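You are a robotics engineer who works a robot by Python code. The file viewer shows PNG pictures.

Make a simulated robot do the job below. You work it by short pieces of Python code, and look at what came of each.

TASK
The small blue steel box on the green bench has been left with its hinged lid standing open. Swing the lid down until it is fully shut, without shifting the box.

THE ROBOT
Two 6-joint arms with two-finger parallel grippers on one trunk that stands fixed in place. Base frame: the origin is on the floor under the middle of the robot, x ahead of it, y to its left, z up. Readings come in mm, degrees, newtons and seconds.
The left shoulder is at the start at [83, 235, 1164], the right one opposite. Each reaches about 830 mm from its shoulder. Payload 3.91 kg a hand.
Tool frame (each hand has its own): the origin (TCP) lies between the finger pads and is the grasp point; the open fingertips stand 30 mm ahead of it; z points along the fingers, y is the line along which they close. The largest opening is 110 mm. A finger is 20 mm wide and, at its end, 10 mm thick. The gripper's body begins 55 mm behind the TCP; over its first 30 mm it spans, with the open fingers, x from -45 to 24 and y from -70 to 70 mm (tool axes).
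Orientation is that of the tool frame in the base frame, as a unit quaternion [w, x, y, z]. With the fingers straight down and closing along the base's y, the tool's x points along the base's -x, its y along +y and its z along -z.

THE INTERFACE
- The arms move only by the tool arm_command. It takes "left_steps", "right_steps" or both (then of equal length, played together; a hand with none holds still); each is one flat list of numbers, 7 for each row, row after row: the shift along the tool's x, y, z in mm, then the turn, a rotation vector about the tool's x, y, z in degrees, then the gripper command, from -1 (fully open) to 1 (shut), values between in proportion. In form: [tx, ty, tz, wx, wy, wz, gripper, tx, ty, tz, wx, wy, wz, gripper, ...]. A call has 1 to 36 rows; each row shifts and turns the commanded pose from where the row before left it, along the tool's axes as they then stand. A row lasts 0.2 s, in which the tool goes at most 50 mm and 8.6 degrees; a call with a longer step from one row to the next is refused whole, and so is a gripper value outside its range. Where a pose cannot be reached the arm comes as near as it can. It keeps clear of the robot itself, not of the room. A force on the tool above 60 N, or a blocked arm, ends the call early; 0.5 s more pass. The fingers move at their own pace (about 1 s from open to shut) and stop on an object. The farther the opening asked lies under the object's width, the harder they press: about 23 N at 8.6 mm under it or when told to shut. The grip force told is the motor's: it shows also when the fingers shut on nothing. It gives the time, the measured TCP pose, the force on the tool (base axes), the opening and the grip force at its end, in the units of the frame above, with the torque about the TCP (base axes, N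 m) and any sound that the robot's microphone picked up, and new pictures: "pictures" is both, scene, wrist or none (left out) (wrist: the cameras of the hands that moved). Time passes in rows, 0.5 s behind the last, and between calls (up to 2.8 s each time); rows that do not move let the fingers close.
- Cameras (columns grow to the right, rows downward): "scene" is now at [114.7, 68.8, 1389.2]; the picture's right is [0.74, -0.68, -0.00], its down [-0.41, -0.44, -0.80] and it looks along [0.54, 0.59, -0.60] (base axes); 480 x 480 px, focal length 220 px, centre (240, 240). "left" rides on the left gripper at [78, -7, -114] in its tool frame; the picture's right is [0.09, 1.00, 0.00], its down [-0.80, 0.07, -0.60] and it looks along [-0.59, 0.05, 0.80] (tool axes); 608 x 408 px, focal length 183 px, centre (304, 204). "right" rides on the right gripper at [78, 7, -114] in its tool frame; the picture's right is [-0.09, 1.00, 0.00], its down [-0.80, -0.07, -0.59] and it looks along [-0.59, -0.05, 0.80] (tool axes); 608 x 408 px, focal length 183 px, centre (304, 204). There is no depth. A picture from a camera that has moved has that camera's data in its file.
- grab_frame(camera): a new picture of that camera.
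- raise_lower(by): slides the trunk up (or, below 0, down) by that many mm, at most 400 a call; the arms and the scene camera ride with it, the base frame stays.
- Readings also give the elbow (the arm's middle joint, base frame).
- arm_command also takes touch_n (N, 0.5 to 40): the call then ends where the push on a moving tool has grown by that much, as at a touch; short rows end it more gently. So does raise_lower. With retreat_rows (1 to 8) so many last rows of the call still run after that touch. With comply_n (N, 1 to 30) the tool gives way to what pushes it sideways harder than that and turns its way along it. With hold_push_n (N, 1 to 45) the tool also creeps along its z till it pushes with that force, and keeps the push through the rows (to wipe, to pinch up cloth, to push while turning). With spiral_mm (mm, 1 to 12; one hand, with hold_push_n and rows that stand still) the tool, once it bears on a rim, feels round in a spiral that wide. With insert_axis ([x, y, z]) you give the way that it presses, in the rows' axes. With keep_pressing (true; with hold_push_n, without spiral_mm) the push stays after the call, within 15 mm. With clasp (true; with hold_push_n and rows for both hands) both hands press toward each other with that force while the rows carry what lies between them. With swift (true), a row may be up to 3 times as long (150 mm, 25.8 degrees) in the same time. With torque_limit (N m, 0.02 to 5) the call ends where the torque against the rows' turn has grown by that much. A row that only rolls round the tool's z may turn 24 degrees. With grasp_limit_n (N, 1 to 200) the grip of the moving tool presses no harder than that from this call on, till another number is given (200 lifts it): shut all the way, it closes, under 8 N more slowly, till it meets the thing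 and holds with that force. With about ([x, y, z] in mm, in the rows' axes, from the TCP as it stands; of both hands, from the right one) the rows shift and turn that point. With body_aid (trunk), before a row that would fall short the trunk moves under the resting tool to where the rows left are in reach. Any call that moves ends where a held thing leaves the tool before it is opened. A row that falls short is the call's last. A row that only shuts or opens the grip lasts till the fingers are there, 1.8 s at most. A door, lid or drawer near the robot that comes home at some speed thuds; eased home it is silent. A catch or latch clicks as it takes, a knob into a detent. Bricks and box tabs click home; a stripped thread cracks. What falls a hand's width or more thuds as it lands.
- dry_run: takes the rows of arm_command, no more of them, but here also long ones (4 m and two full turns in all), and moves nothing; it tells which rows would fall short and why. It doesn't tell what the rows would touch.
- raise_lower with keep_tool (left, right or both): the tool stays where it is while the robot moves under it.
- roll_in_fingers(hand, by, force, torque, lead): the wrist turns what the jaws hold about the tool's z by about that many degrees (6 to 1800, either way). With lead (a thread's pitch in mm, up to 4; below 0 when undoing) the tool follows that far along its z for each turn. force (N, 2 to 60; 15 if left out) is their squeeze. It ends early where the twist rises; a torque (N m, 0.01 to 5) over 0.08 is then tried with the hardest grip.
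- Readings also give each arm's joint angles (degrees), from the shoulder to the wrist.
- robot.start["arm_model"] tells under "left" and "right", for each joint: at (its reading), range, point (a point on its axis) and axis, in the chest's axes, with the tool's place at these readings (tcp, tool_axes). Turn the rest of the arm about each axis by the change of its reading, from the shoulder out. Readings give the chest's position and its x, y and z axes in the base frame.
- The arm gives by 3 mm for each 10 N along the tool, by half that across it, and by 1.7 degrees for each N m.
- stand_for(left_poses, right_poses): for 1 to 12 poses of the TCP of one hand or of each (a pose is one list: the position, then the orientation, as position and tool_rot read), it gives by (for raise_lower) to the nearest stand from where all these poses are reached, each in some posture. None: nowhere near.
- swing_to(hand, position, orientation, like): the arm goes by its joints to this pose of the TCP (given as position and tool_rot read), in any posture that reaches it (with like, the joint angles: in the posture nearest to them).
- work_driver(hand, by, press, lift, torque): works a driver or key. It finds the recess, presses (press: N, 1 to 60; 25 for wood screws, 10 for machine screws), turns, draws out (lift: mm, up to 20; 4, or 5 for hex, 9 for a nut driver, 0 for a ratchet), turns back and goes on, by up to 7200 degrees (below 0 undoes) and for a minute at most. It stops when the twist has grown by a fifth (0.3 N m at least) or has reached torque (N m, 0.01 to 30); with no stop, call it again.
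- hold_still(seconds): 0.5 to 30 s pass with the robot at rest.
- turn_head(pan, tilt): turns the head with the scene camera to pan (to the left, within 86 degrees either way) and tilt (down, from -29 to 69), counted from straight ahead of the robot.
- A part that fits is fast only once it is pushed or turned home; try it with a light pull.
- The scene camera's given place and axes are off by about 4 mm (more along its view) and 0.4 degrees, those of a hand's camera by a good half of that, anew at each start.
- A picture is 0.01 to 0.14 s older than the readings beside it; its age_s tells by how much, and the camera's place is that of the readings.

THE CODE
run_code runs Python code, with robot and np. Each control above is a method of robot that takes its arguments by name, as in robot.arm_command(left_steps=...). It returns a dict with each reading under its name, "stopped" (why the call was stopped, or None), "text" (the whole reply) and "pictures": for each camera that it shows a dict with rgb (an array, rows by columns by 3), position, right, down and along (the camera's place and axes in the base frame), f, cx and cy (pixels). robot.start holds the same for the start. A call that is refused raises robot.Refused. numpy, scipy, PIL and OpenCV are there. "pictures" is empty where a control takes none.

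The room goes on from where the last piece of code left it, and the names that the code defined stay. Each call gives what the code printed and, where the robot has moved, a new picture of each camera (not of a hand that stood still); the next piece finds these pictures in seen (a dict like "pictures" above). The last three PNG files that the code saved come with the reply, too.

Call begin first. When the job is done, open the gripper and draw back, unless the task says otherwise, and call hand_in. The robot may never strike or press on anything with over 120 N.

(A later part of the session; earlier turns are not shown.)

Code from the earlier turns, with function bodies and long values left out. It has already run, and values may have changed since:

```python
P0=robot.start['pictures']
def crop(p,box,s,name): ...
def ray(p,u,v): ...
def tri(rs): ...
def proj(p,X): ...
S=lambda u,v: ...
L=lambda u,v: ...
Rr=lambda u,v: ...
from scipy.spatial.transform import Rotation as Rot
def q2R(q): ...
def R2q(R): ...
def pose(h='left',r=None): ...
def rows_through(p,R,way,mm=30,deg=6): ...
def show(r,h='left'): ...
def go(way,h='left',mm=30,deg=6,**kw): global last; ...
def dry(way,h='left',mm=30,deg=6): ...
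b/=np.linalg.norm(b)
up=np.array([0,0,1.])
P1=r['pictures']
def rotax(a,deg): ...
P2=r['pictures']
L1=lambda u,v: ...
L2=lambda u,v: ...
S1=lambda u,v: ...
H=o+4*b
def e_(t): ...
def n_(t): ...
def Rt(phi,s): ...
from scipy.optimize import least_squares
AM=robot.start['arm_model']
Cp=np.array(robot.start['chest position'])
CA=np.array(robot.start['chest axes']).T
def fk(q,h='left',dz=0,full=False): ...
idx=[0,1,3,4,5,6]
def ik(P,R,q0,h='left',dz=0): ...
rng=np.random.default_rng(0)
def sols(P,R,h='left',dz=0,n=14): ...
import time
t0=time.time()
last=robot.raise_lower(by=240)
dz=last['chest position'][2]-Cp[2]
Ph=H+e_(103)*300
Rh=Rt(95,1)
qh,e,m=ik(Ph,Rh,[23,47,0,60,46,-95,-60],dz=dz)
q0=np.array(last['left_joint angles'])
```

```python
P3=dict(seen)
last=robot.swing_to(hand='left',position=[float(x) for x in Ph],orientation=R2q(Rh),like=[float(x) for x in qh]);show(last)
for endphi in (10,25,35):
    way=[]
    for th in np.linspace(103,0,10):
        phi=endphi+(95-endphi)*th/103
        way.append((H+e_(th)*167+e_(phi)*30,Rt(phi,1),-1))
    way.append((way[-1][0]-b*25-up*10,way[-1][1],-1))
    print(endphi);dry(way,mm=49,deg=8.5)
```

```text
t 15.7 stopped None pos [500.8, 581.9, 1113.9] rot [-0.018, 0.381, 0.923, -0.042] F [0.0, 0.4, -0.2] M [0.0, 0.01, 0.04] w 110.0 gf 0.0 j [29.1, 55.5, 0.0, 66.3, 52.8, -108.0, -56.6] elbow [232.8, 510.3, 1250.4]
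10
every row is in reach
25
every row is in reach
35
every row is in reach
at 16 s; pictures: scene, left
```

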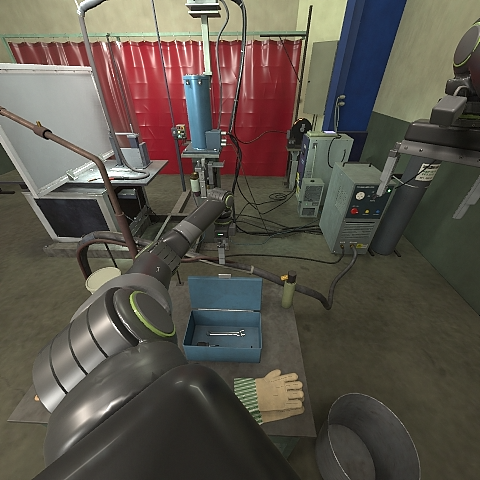

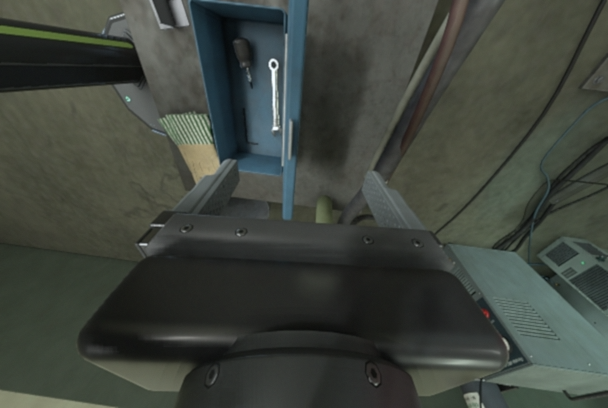

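```python
P4=dict(seen)
crop(P4['left'],(184,0,384,230),5,'a.png')
def G(w): return 1-2*w/110
r=go([(H+e_(103)*245,Rt(95,1),G(40))],mm=10,pictures='both')
r=go([(H+e_(103)*245,Rt(95,1),G(40))],pictures='both')
P5=r['pictures']
crop(P5['left'],(184,0,384,230),5,'b.png')
crop(P5['scene'],(170,240,290,370),8,'c.png')
```

```text
t 17.4 stopped None pos [494.3, 572.4, 1059.5] rot [-0.018, 0.374, 0.926, -0.041] F [0.0, 0.0, 0.8] M [0.03, 0.01, 0.01] w 39.5 gf 0.0 j [25.0, 51.9, 0.0, 65.8, 50.3, -102.7, -56.3] elbow [222.4, 498.9, 1224.0]
t 18.6 stopped None pos [493.8, 570.8, 1062.5] rot [-0.013, 0.379, 0.925, -0.039] F [-0.2, 0.1, 0.1] M [0.0, -0.01, 0.0] w 39.5 gf 0.0 j [24.5, 52.2, 0.0, 66.9, 51.0, -102.4, -56.2] elbow [220.6, 504.3, 1223.6]
at 19 s; pictures: scene, left, a.png, b.png, c.png
```

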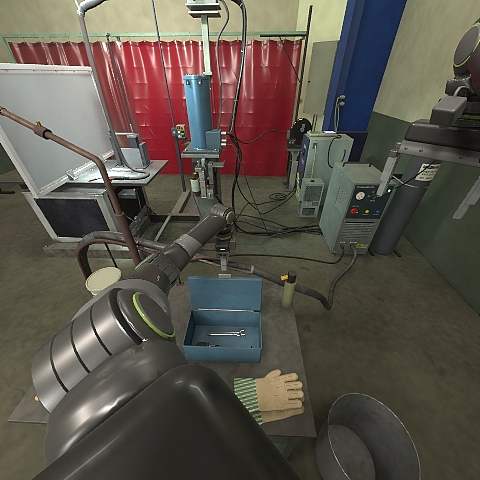

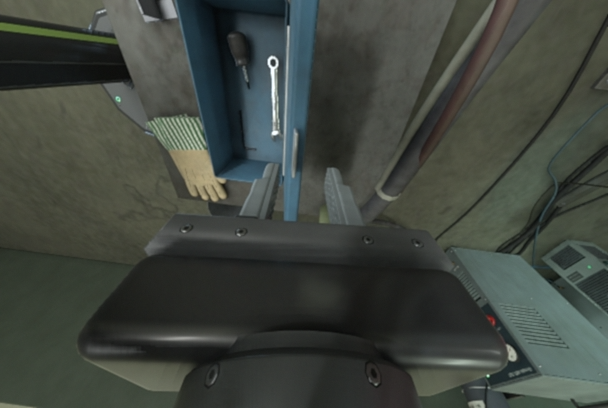

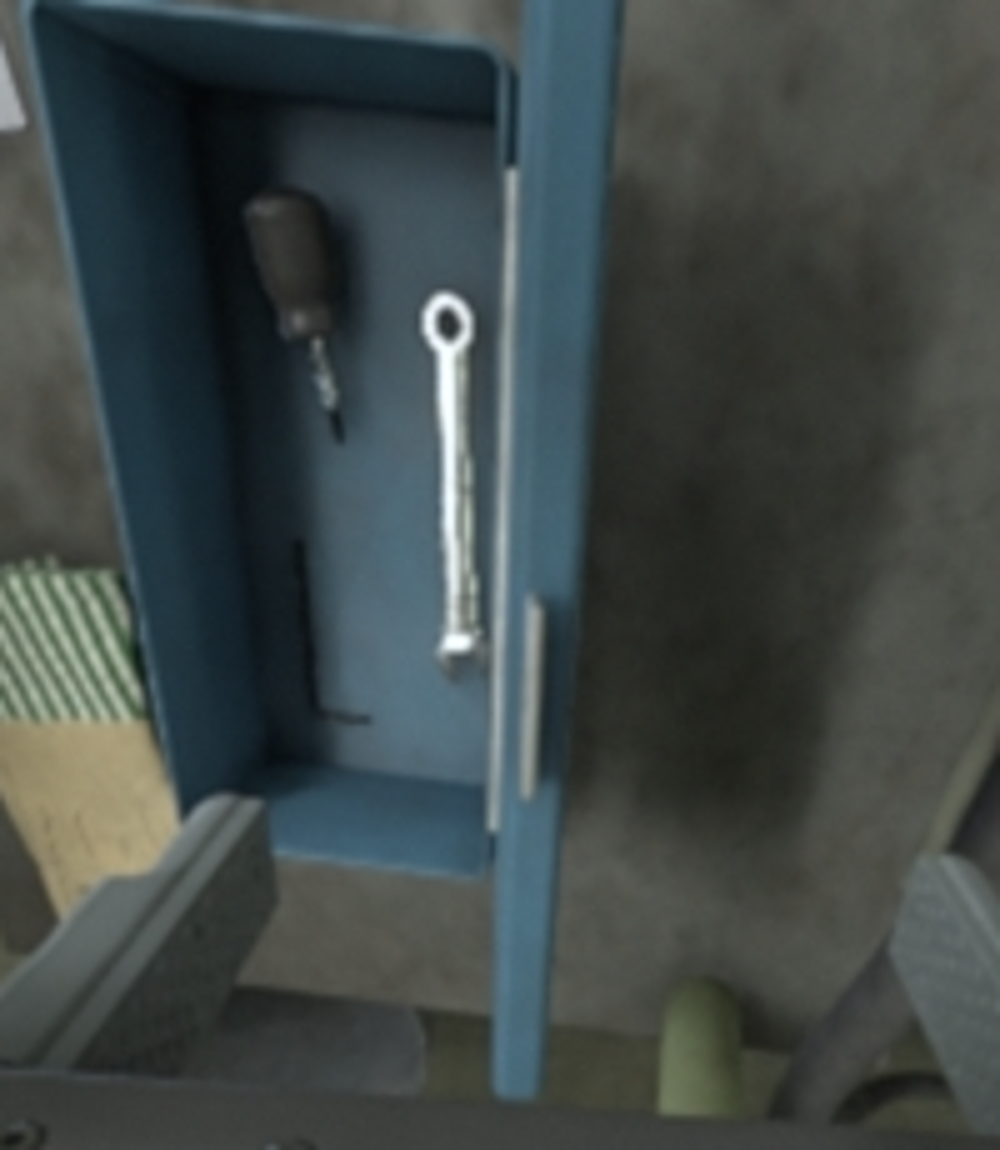

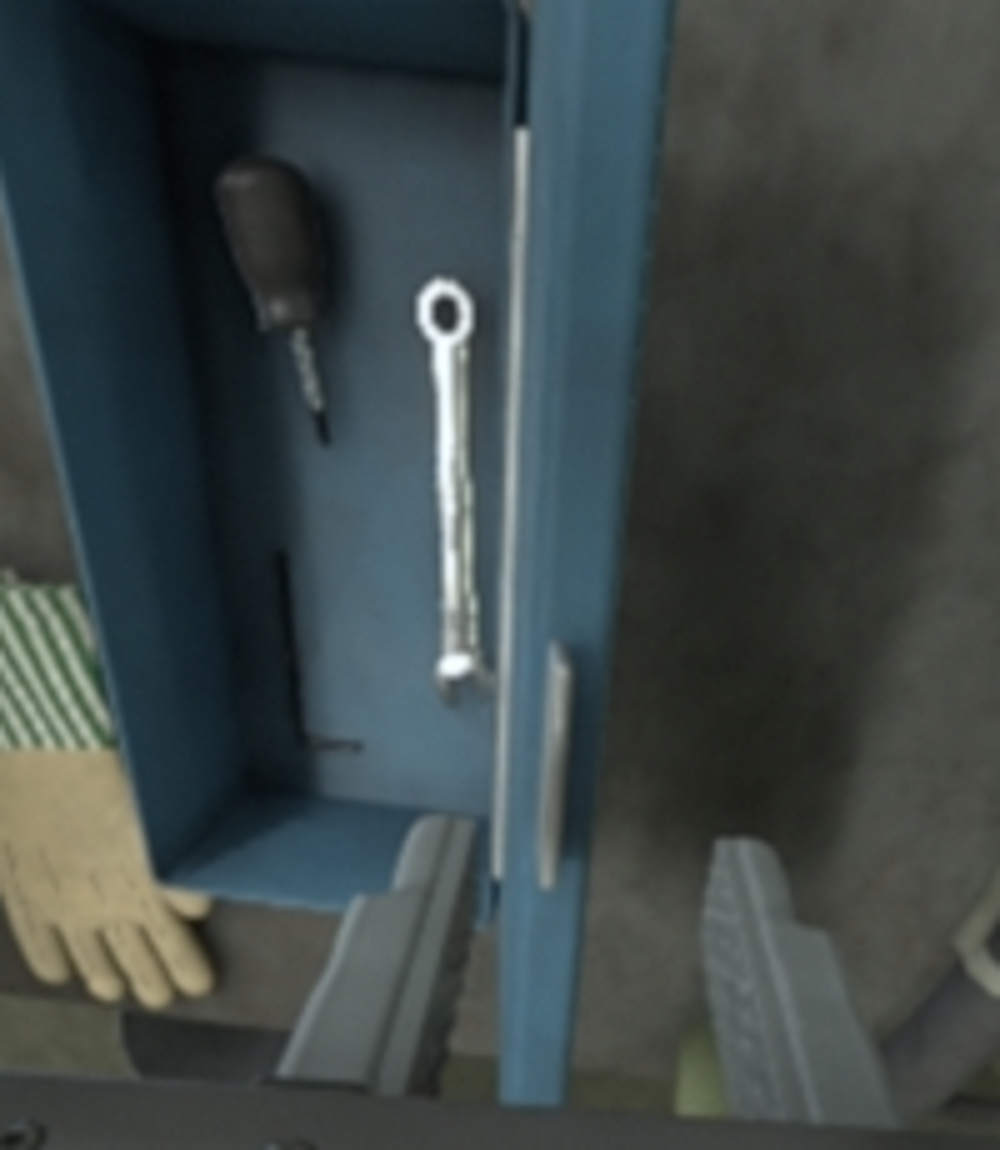

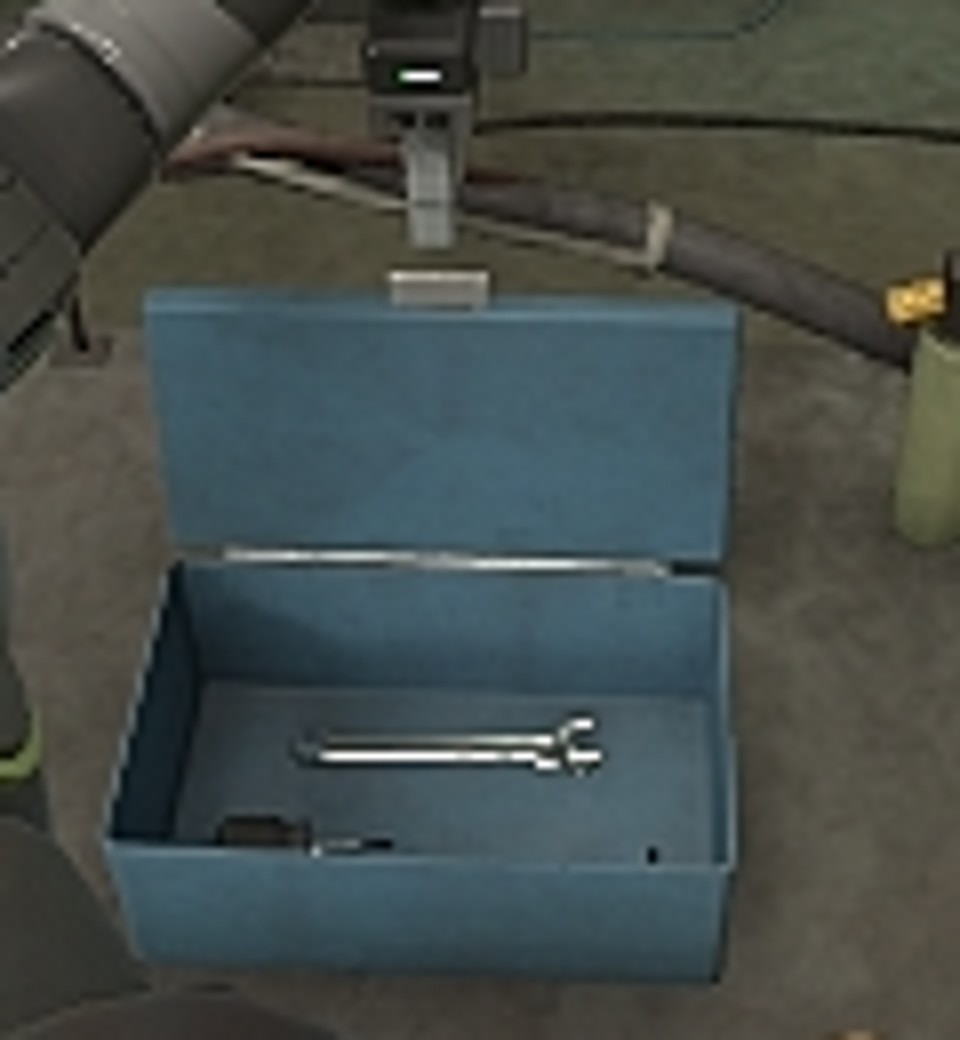

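```python
obs=[]
def add(cam,p,x0,y0,s,d):
    for k,(u,v) in d.items(): obs.append((cam,p,k,np.array([x0+u/s,y0+v/s])))
add(0,P0['scene'],150,200,6,dict(FL=(125,632),FR=(695,655),BL=(200,423),BR=(684,432),botFR=(682,778)))
add(0,P1['scene'],170,210,10,dict(pinR=(860,612),pinL=(200,595),TLi=(76,190),TRi=(962,207),tabRtip=(590,135),tabLtip=(441,133),tabRbase=(588,184),tabLbase=(443,181)))
add(0,P5['scene'],170,240,8,dict(FL=(105,842),FR=(733,868),BL=(174,560),BR=(724,578),pinL=(225,553),pinR=(668,569),TLi=(145,305),TRi=(740,322),tabLtip=(390,273),tabRtip=(489,275),tabLbase=(391,303),tabRbase=(488,305),botFR=(718,982)))
add(1,P0['left'],250,30,5,dict(FL=(588,90),FR=(66,578),BL=(748,425),BR=(260,780),pinR=(303,762),pinL=(697,482),TLi=(992,612),tabRtip=(562,914),tabRbase=(549,882)))
add(1,P1['left'],154,20,4,dict(FL=(981,118),FR=(256,20),BL=(868,492),BR=(306,439),pinR=(362,452),pinL=(812,497),tabRtip=(515,730),tabLtip=(644,736),tabRbase=(517,692),tabLbase=(643,702)))
add(1,P2['left'],154,20,4,dict(BL=(1022,238),BR=(186,142),pinR=(275,168),pinL=(940,243),TLi=(1072,645),TRi=(66,567),tabRtip=(500,674),tabLtip=(667,683),tabRbase=(506,617),tabLbase=(665,629)))
add(1,P4['left'],184,0,5,dict(pinL=(512,168),pinR=(493,831),tabLtip=(537,608),tabRtip=(527,800)))
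add(1,P5['left'],184,0,5,dict(pinL=(522,128),pinR=(497,880),FR=(155,886),tabLtip=(562,670),tabRtip=(546,890),tabLbase=(557,643)))
add(2,P0['right'],370,0,5,dict(FR=(146,90),BR=(333,388),pinR=(402,338),TRi=(652,487),botFR=(53,140)))
def model(x):
    hx,hy,hz,yaw,W,D,back,rimz,pw,th,rl,nl,rt,nt,tw,Hh=x[:16]
    bb=np.array([np.cos(np.radians(yaw)),np.sin(np.radians(yaw)),0]);ll=np.cross(up,bb);h=np.array([hx,hy,hz])
    t=np.radians(th);e=-bb*np.cos(t)+up*np.sin(t);n=bb*np.sin(t)+up*np.cos(t)
    m={}
    for s,c in((1,'L'),(-1,'R')):
        m['F'+c]=h-bb*D+s*ll*W+up*rimz;m['B'+c]=h-bb*back+s*ll*W+up*rimz;m['pin'+c]=h+s*ll*pw
        m['T'+c+'i']=h+e*rl+n*nl+s*ll*W;m['tab'+c+'tip']=h+e*rt+n*nt+s*ll*tw;m['tab'+c+'base']=h+e*rl+n*nt+s*ll*tw
    m['botFR']=m['FR']-up*Hh
    return m
def fix(p,c):
    A=np.column_stack([p['right'],p['down'],p['along']])
    A2=A@Rot.from_rotvec(np.radians(c[3:])).as_matrix()
    return dict(p,position=np.array(p['position'])+A@c[:3],right=A2[:,0],down=A2[:,1],along=A2[:,2])
def res(x):
    m=model(x);C=x[16:].reshape(3,6);r=[]
    for cam,p,k,uv in obs: r+=list((proj(fix(p,C[cam]),m[k])-uv)/0.5)
    sg=np.array([[3,3,5,.4,.4,.4],[2,2,3,.25,.25,.25],[2,2,3,.25,.25,.25]])
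    return np.r_[r,(C/sg).ravel(),(x[11]-x[7])/1.0]
x0=np.r_[H,45.5,146,158,5,0,119,103,160,0,178,3,23,112,np.zeros(18)]
s=least_squares(res,x0,loss='soft_l1');xf=s.x
sd=np.sqrt(np.diag(np.linalg.inv(s.jac.T@s.jac)))
for nme,v,d in zip('hx hy hz yaw W D back rimz pw th rl nl rt nt tw Hh'.split(),xf,sd): print(nme,round(v,1),'+-',round(d,1))
print(xf[16:].reshape(3,6).round(2));print('rms px',np.sqrt(np.mean(s.fun[:2*len(obs)]**2))*.5)
p,R=pose();m=model(xf)
print('tab tip in tool',R.T@((m['tabLtip']+m['tabRtip'])/2-p))
c=fix(P5['left'],xf[22:28])
for sx in (10,-10):
    for sy in(-19.75,19.75): print(sx,sy,((proj(c,p+R@[sx,sy,30])-[184,0])*5).round())
```

```text
hx 455.2 +- 0.4
hy 534.6 +- 0.4
hz 820.2 +- 1.5
yaw 44.8 +- 0.1
W 147.5 +- 0.5
D 159.9 +- 0.7
back 4.9 +- 0.7
rimz -0.7 +- 1.2
pw 119.4 +- 0.6
th 100.7 +- 0.7
rl 161.2 +- 1.0
nl -0.3 +- 1.6
rt 179.8 +- 1.1
nt 6.0 +- 2.0
tw 24.1 +- 0.2
Hh 114.2 +- 2.5
[[-0.73 -0.03 -1.34 -0.22 -0.01  0.34]
 [ 2.67 -0.39 -0.3  -0.4  -0.38  0.25]
 [-0.97 -2.09 -0.87  0.09 -0.2  -0.16]]
rms px 0.46294317132650364
tab tip in tool [ 2.04891361 -8.08973268 67.57440286]
10 -19.75 [480. 823.]
10 19.75 [709. 841.]
-10 -19.75 [480. 924.]
-10 19.75 [693. 939.]
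at 19 s; pictures: none, as the robot has not moved
```

```python
H=xf[:3].copy();b=np.array([np.cos(np.radians(xf[3])),np.sin(np.radians(xf[3])),0]);l=np.cross(up,b)
TH0=100.7
def fork(th,phi,rad=167,w=13):
    tip=H+e_(th)*rad+n_(th)*5.5
    return (tip+e_(phi)*30,Rt(phi,1),G(w))
def rep():
    p,R=pose();tip=p+R[:,2]*30-H
    rr=np.hypot(tip@b,tip[2]);a=np.degrees(np.arctan2(tip[2],-tip@b))-np.degrees(np.arcsin(5.5/rr))
    print('tip radius %.1f angle %.1f lateral %.1f  F(b,l,z)'%(rr,a,tip@l),np.round([np.array(last['left_wrist_force'])@v for v in (b,l,up)],1))
    for ln in last['text'].split('\n'):
        if any(k in ln.lower() for k in('sound','heard','click','thud','micro')): print(ln)
go([fork(TH0,97,192,20)]*3,mm=8);rep()
r=go([fork(TH0,97,168,20)],mm=4,touch_n=3,pictures='both');rep()
crop(r['pictures']['left'],(234,110,374,240),7,'a.png')
crop(r['pictures']['scene'],(170,240,290,370),8,'b.png')
```

```text
t 19.9 stopped None pos [486.7, 566.4, 1037.5] rot [-0.024, 0.382, 0.922, -0.057] F [0.0, -0.4, 0.2] M [-0.01, 0.0, 0.01] w 19.6 gf 0.0 j [24.0, 50.1, 0.0, 64.0, 49.8, -101.6, -58.4] elbow [220.9, 494.2, 1212.8]
tip radius 191.9 angle 100.7 lateral 0.4  F(b,l,z) [-0.3 -0.3  0.2]
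t 21.5 stopped None pos [484.6, 561.4, 1014.7] rot [-0.025, 0.385, 0.921, -0.057] F [0.1, 0.2, 0.0] M [0.0, 0.01, -0.01] w 19.6 gf 0.1 j [23.0, 48.3, 0.0, 62.6, 48.2, -99.4, -59.6] elbow [219.8, 487.2, 1203.0]
tip radius 168.6 angle 100.5 lateral -1.6  F(b,l,z) [0.2 0.1 0. ]
at 21 s; pictures: scene, left, a.png, b.png
```

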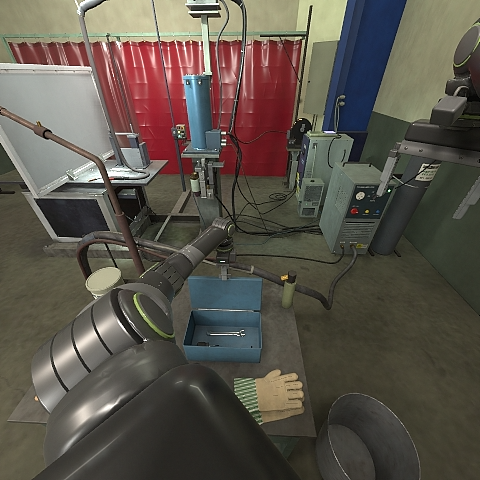

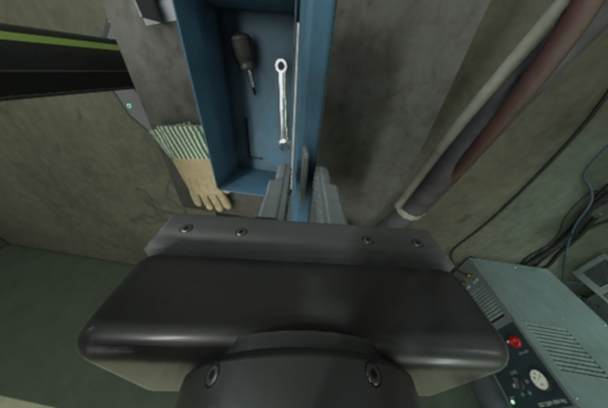

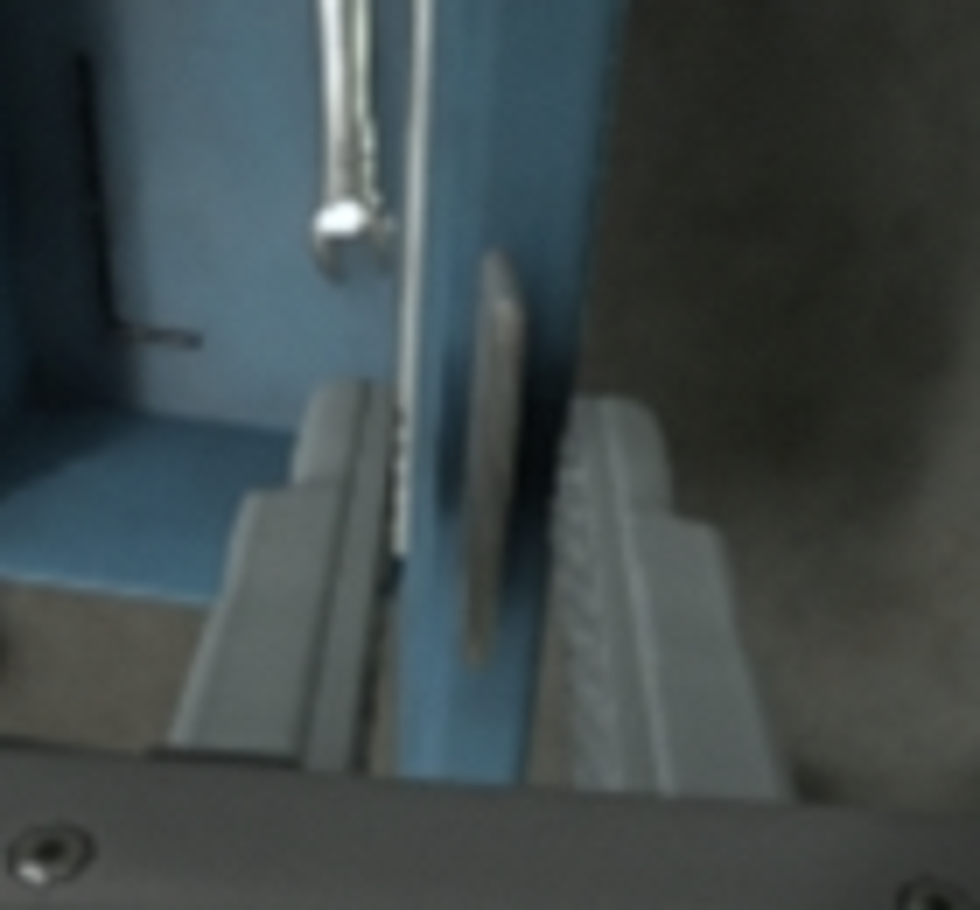

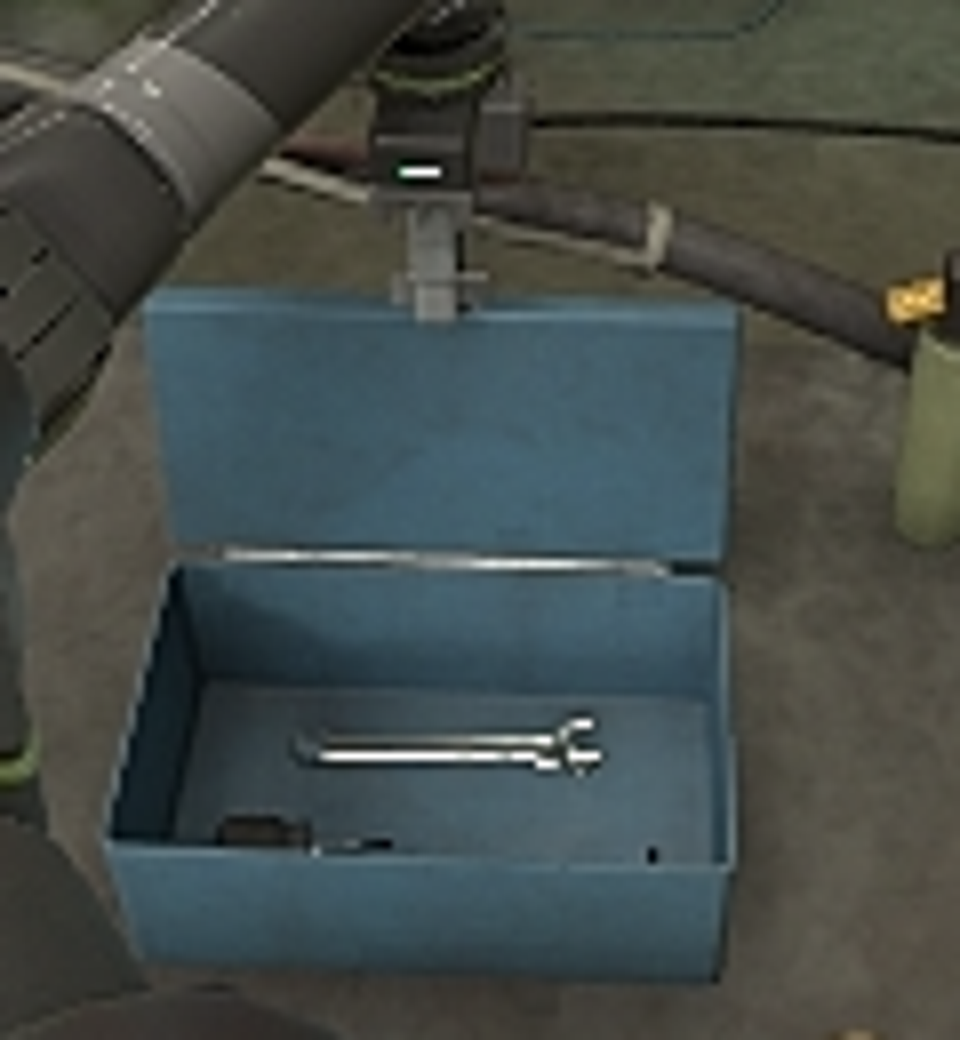

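```python
def PHI(th): return 10+(97-10)*th/TH0
def arc(t0,t1,step=2,rad=167,w=13): 
    n=int(np.ceil(abs(t0-t1)/step))
    return [fork(t,PHI(t),rad,w) for t in np.linspace(t0,t1,n+1)[1:]]
def pics(r):
    crop(r['pictures']['left'],(234,110,374,240),7,'a.png')
    crop(r['pictures']['scene'],(160,250,300,400),7,'b.png')
go([fork(TH0+.4,97,167,13)]*4);rep()
r=go(arc(TH0,80),touch_n=6,pictures='both');rep();pics(r)
```

```text
t 22.3 stopped None pos [486.1, 564.3, 1011.6] rot [-0.024, 0.386, 0.921, -0.054] F [-0.6, 0.7, 0.2] M [0.0, -0.03, -0.01] w 12.8 gf 0.0 j [22.9, 48.3, 0.0, 62.2, 48.0, -98.7, -60.0] elbow [216.9, 485.8, 1202.7]
tip radius 166.3 angle 101.8 lateral -0.6  F(b,l,z) [0.1 0.9 0.2]
t 26.2 stopped None pos [434.5, 514.4, 1015.6] rot [0.037, 0.382, 0.919, 0.087] F [-0.1, 0.3, 0.3] M [-0.02, -0.02, 0.04] w 12.8 gf 0.1 j [2.7, 49.9, 0.0, 97.3, 41.9, -90.2, -39.3] elbow [114.3, 504.1, 1181.0]
tip radius 167.5 angle 80.1 lateral 0.1  F(b,l,z) [0.1 0.3 0.3]
at 26 s; pictures: scene, left, a.png, b.png
```

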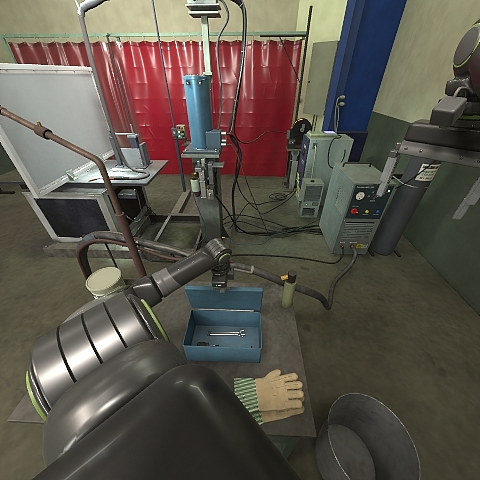

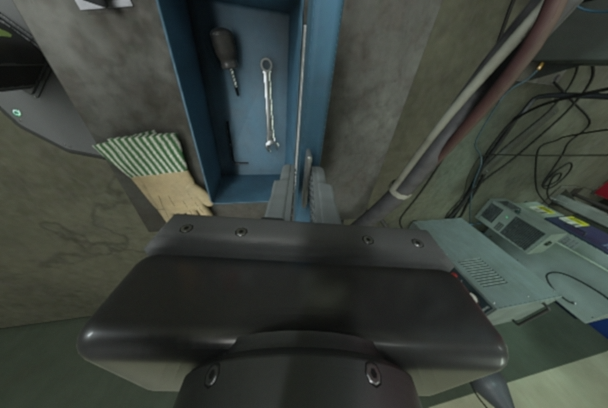

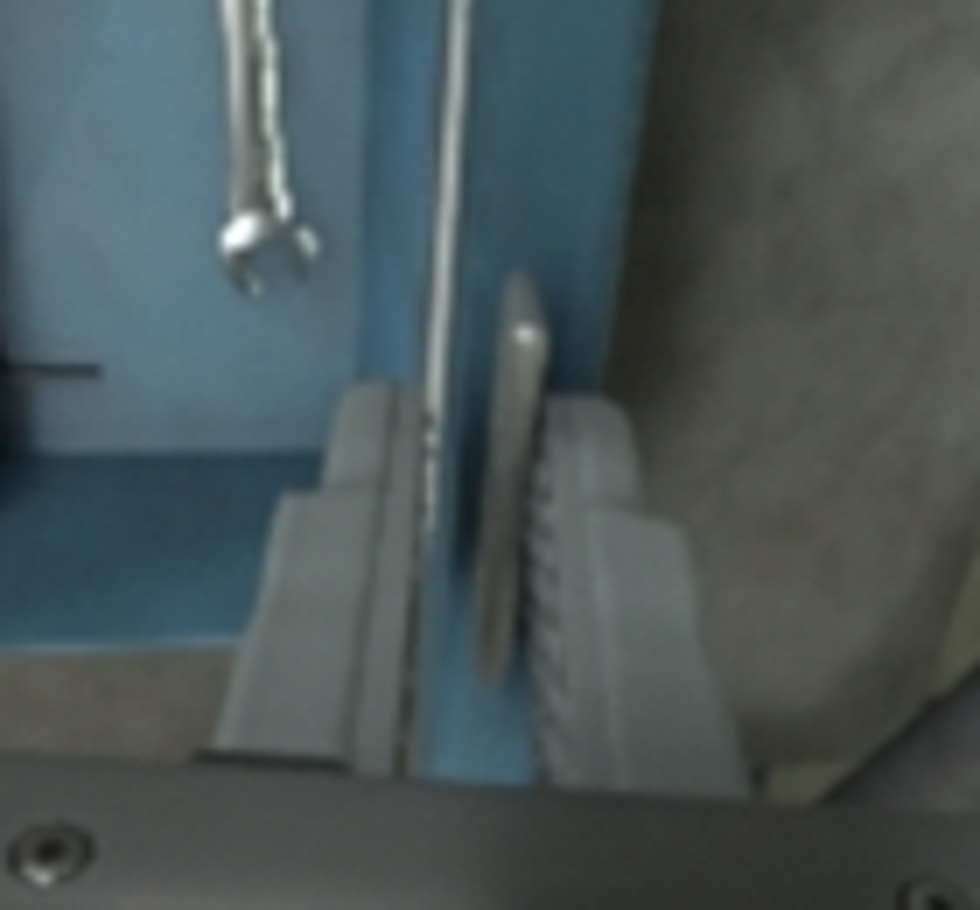

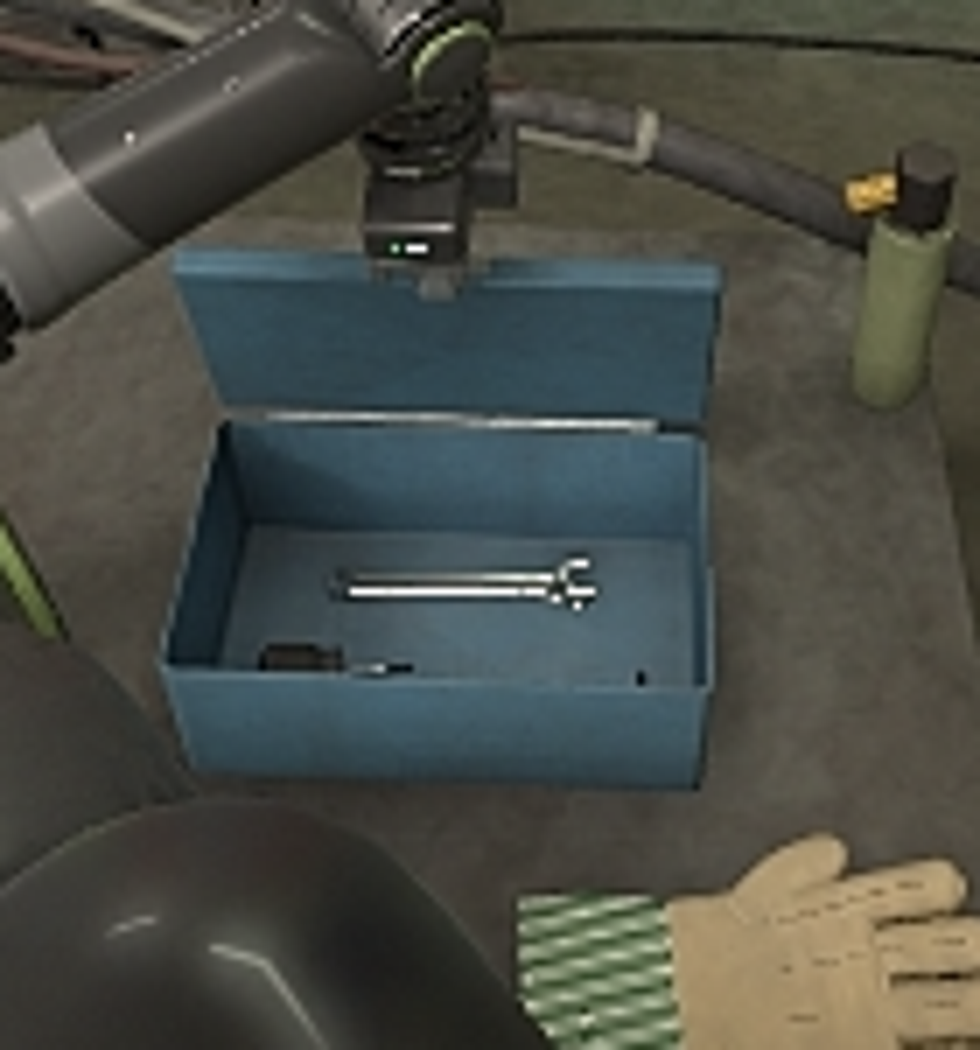

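```python
r=go(arc(80,45,rad=168),touch_n=6,pictures='both');rep();pics(r)
```

```text
t 31.2 stopped None pos [357.8, 439.9, 966.0] rot [0.134, 0.359, 0.865, 0.324] F [-1.0, -0.2, -1.1] M [-0.04, -0.02, 0.0] w 12.9 gf 0.3 j [-19.6, 23.8, 0.0, 117.2, -9.5, -70.4, -35.0] elbow [-23.5, 371.7, 1099.9]
tip radius 169.3 angle 44.8 lateral 1.4  F(b,l,z) [-0.9  0.6 -1.1]
at 31 s; pictures: scene, left, a.png, b.png
```

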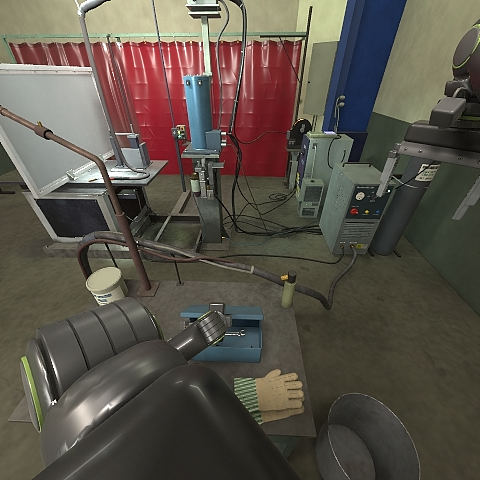

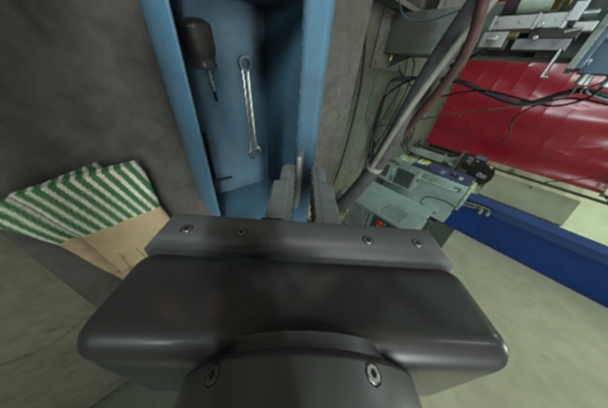

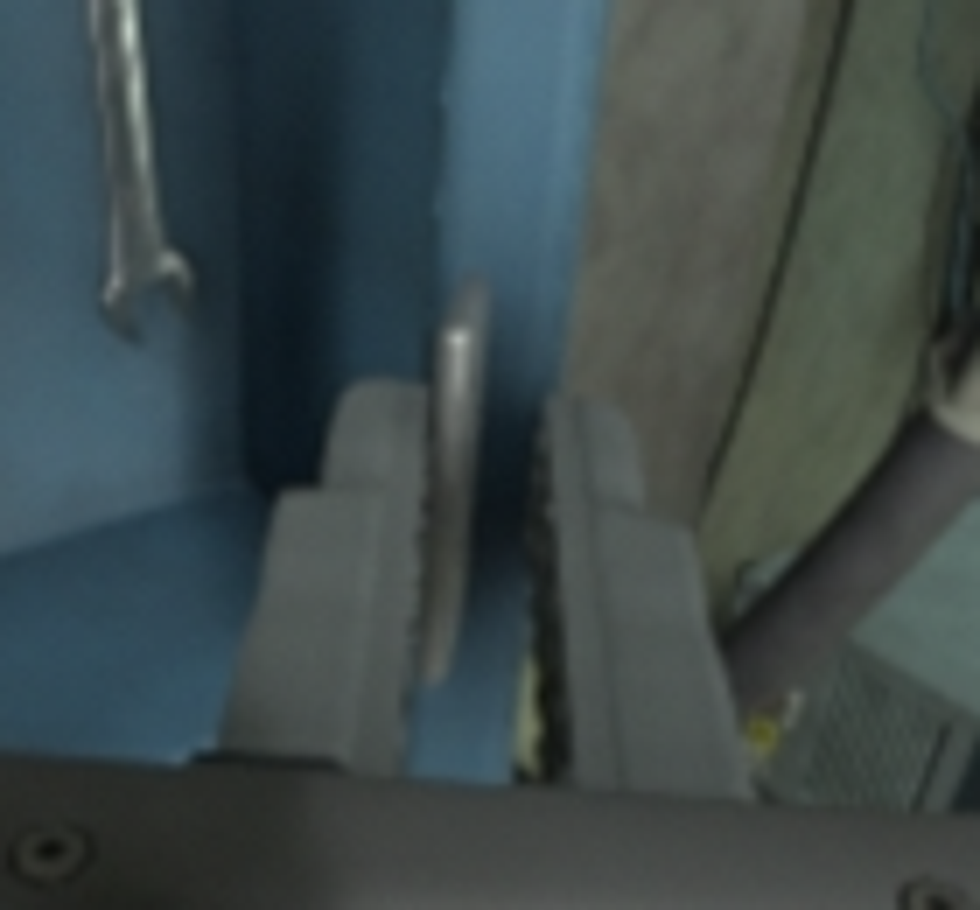

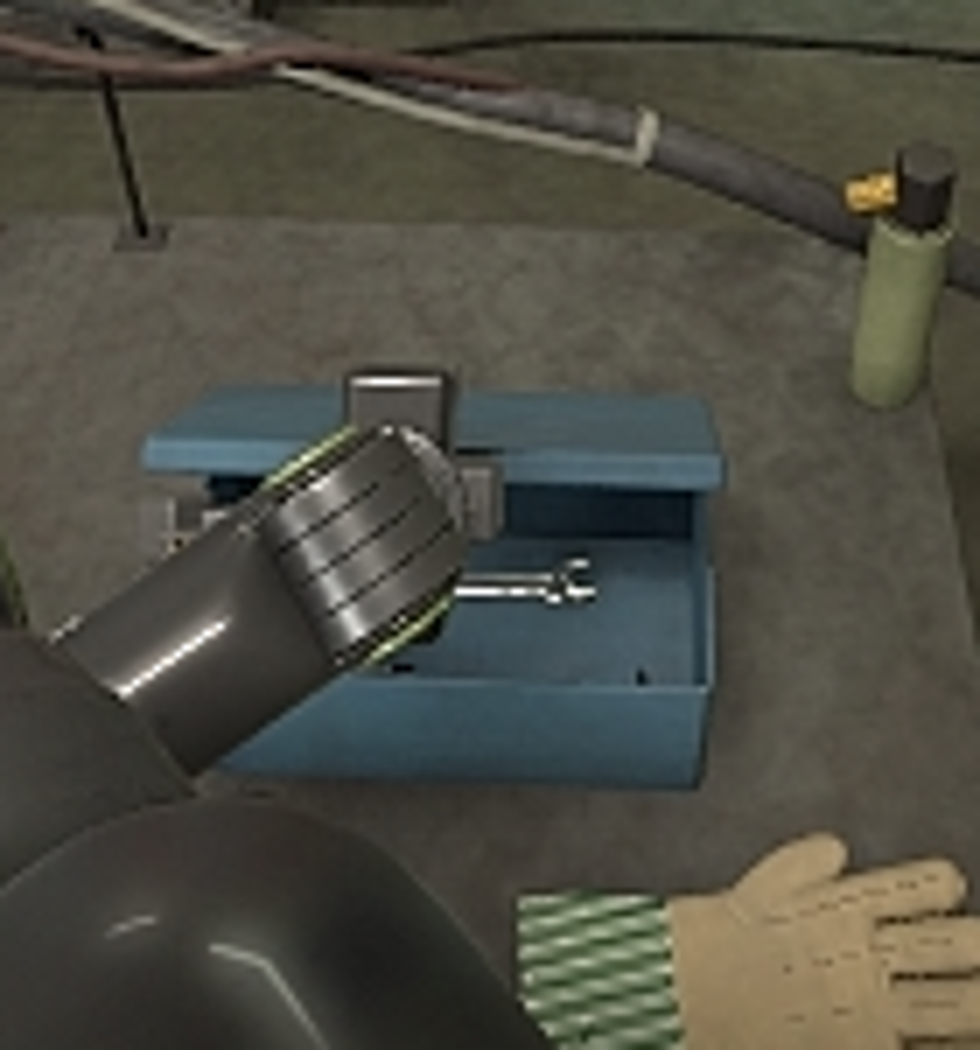

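```python
dry(arc(45,-2,step=4,rad=168))
r=go(arc(45,12,rad=168),touch_n=6,pictures='both');rep();pics(r)
```

```text
every row is in reach
t 36.1 stopped None pos [319.3, 400.3, 869.3] rot [0.219, 0.315, 0.757, 0.529] F [-1.7, 0.3, -2.1] M [0.0, 0.03, 0.01] w 13.0 gf 0.6 j [-25.9, 2.1, 0.0, 88.9, -88.1, -35.4, 17.1] elbow [-62.1, 241.3, 1081.9]
tip radius 167.5 angle 11.5 lateral 0.3  F(b,l,z) [-1.   1.4 -2.1]
at 36 s; pictures: scene, left, a.png, b.png
```

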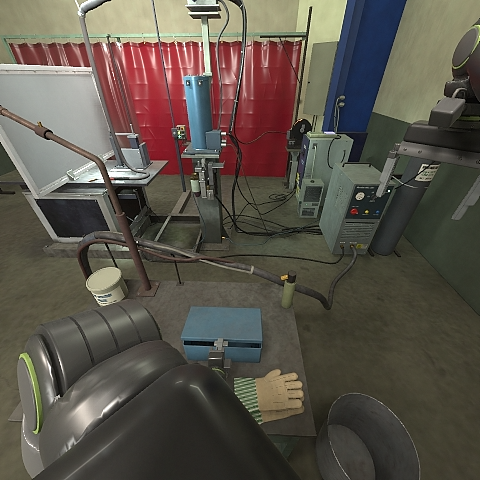

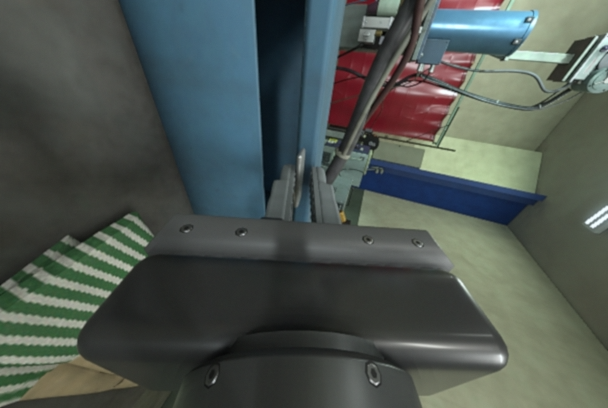

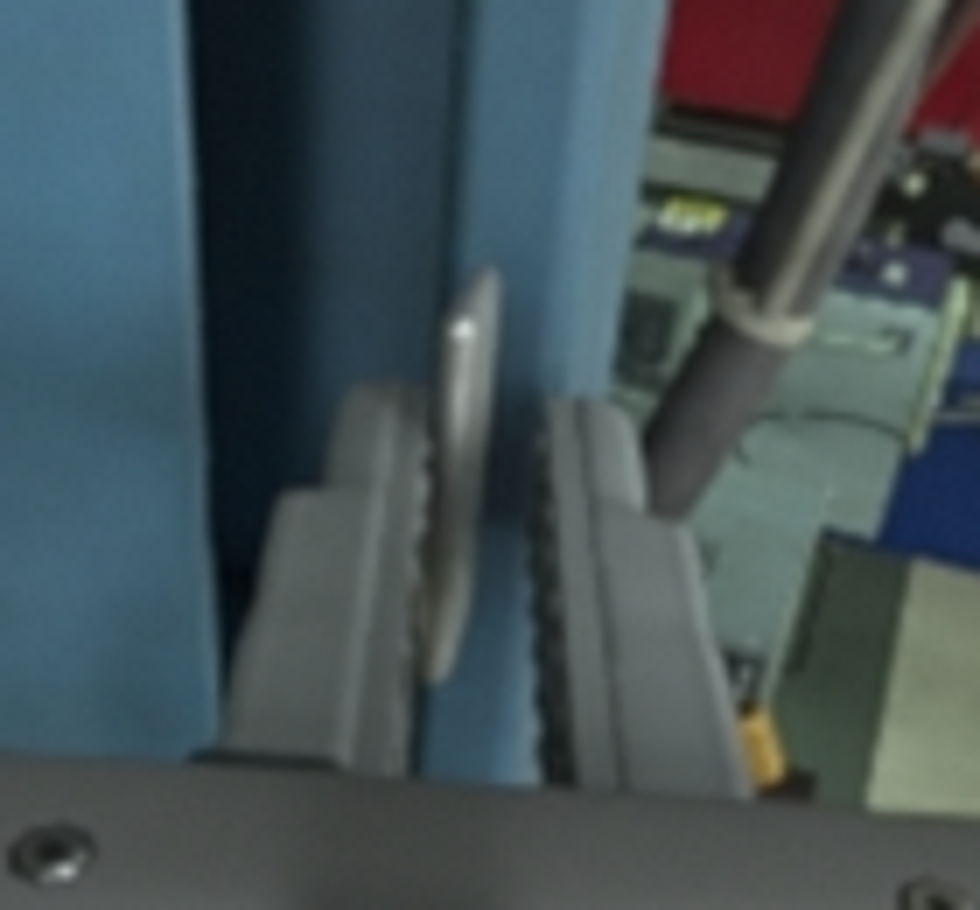

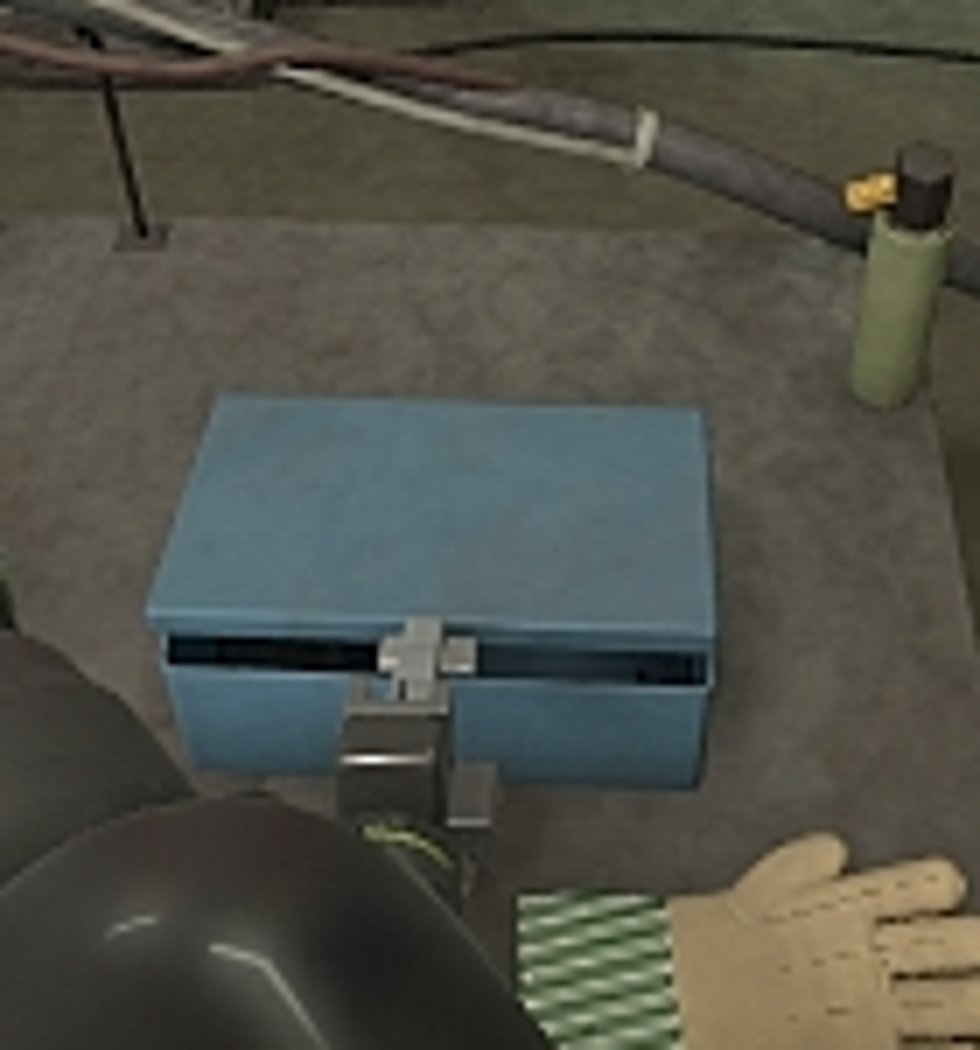

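```python
way=[fork(t,14+(20-14)*t/11.5,168,13) for t in np.linspace(11,0,16)]
dry(way)
r=go(way,touch_n=5,pictures='both');rep();pics(r)
last=robot.hold_still(seconds=1);rep()
```

```text
every row is in reach
t 39.8 stopped None pos [316.3, 396.4, 833.0] rot [0.241, 0.304, 0.727, 0.567] F [0.1, 0.5, 0.3] M [-0.03, 0.01, 0.0] w 12.6 gf 0.1 j [-21.8, 1.5, 0.0, 73.6, -111.8, -41.1, 42.3] elbow [-32.8, 238.3, 1074.0]
tip radius 166.9 angle 0.0 lateral -0.6  F(b,l,z) [0.4 0.3 0.3]
tip radius 167.1 angle -0.1 lateral -0.5  F(b,l,z) [ 0.5 -0.8  0.2]
at 41 s; pictures: scene, left, a.png, b.png
```

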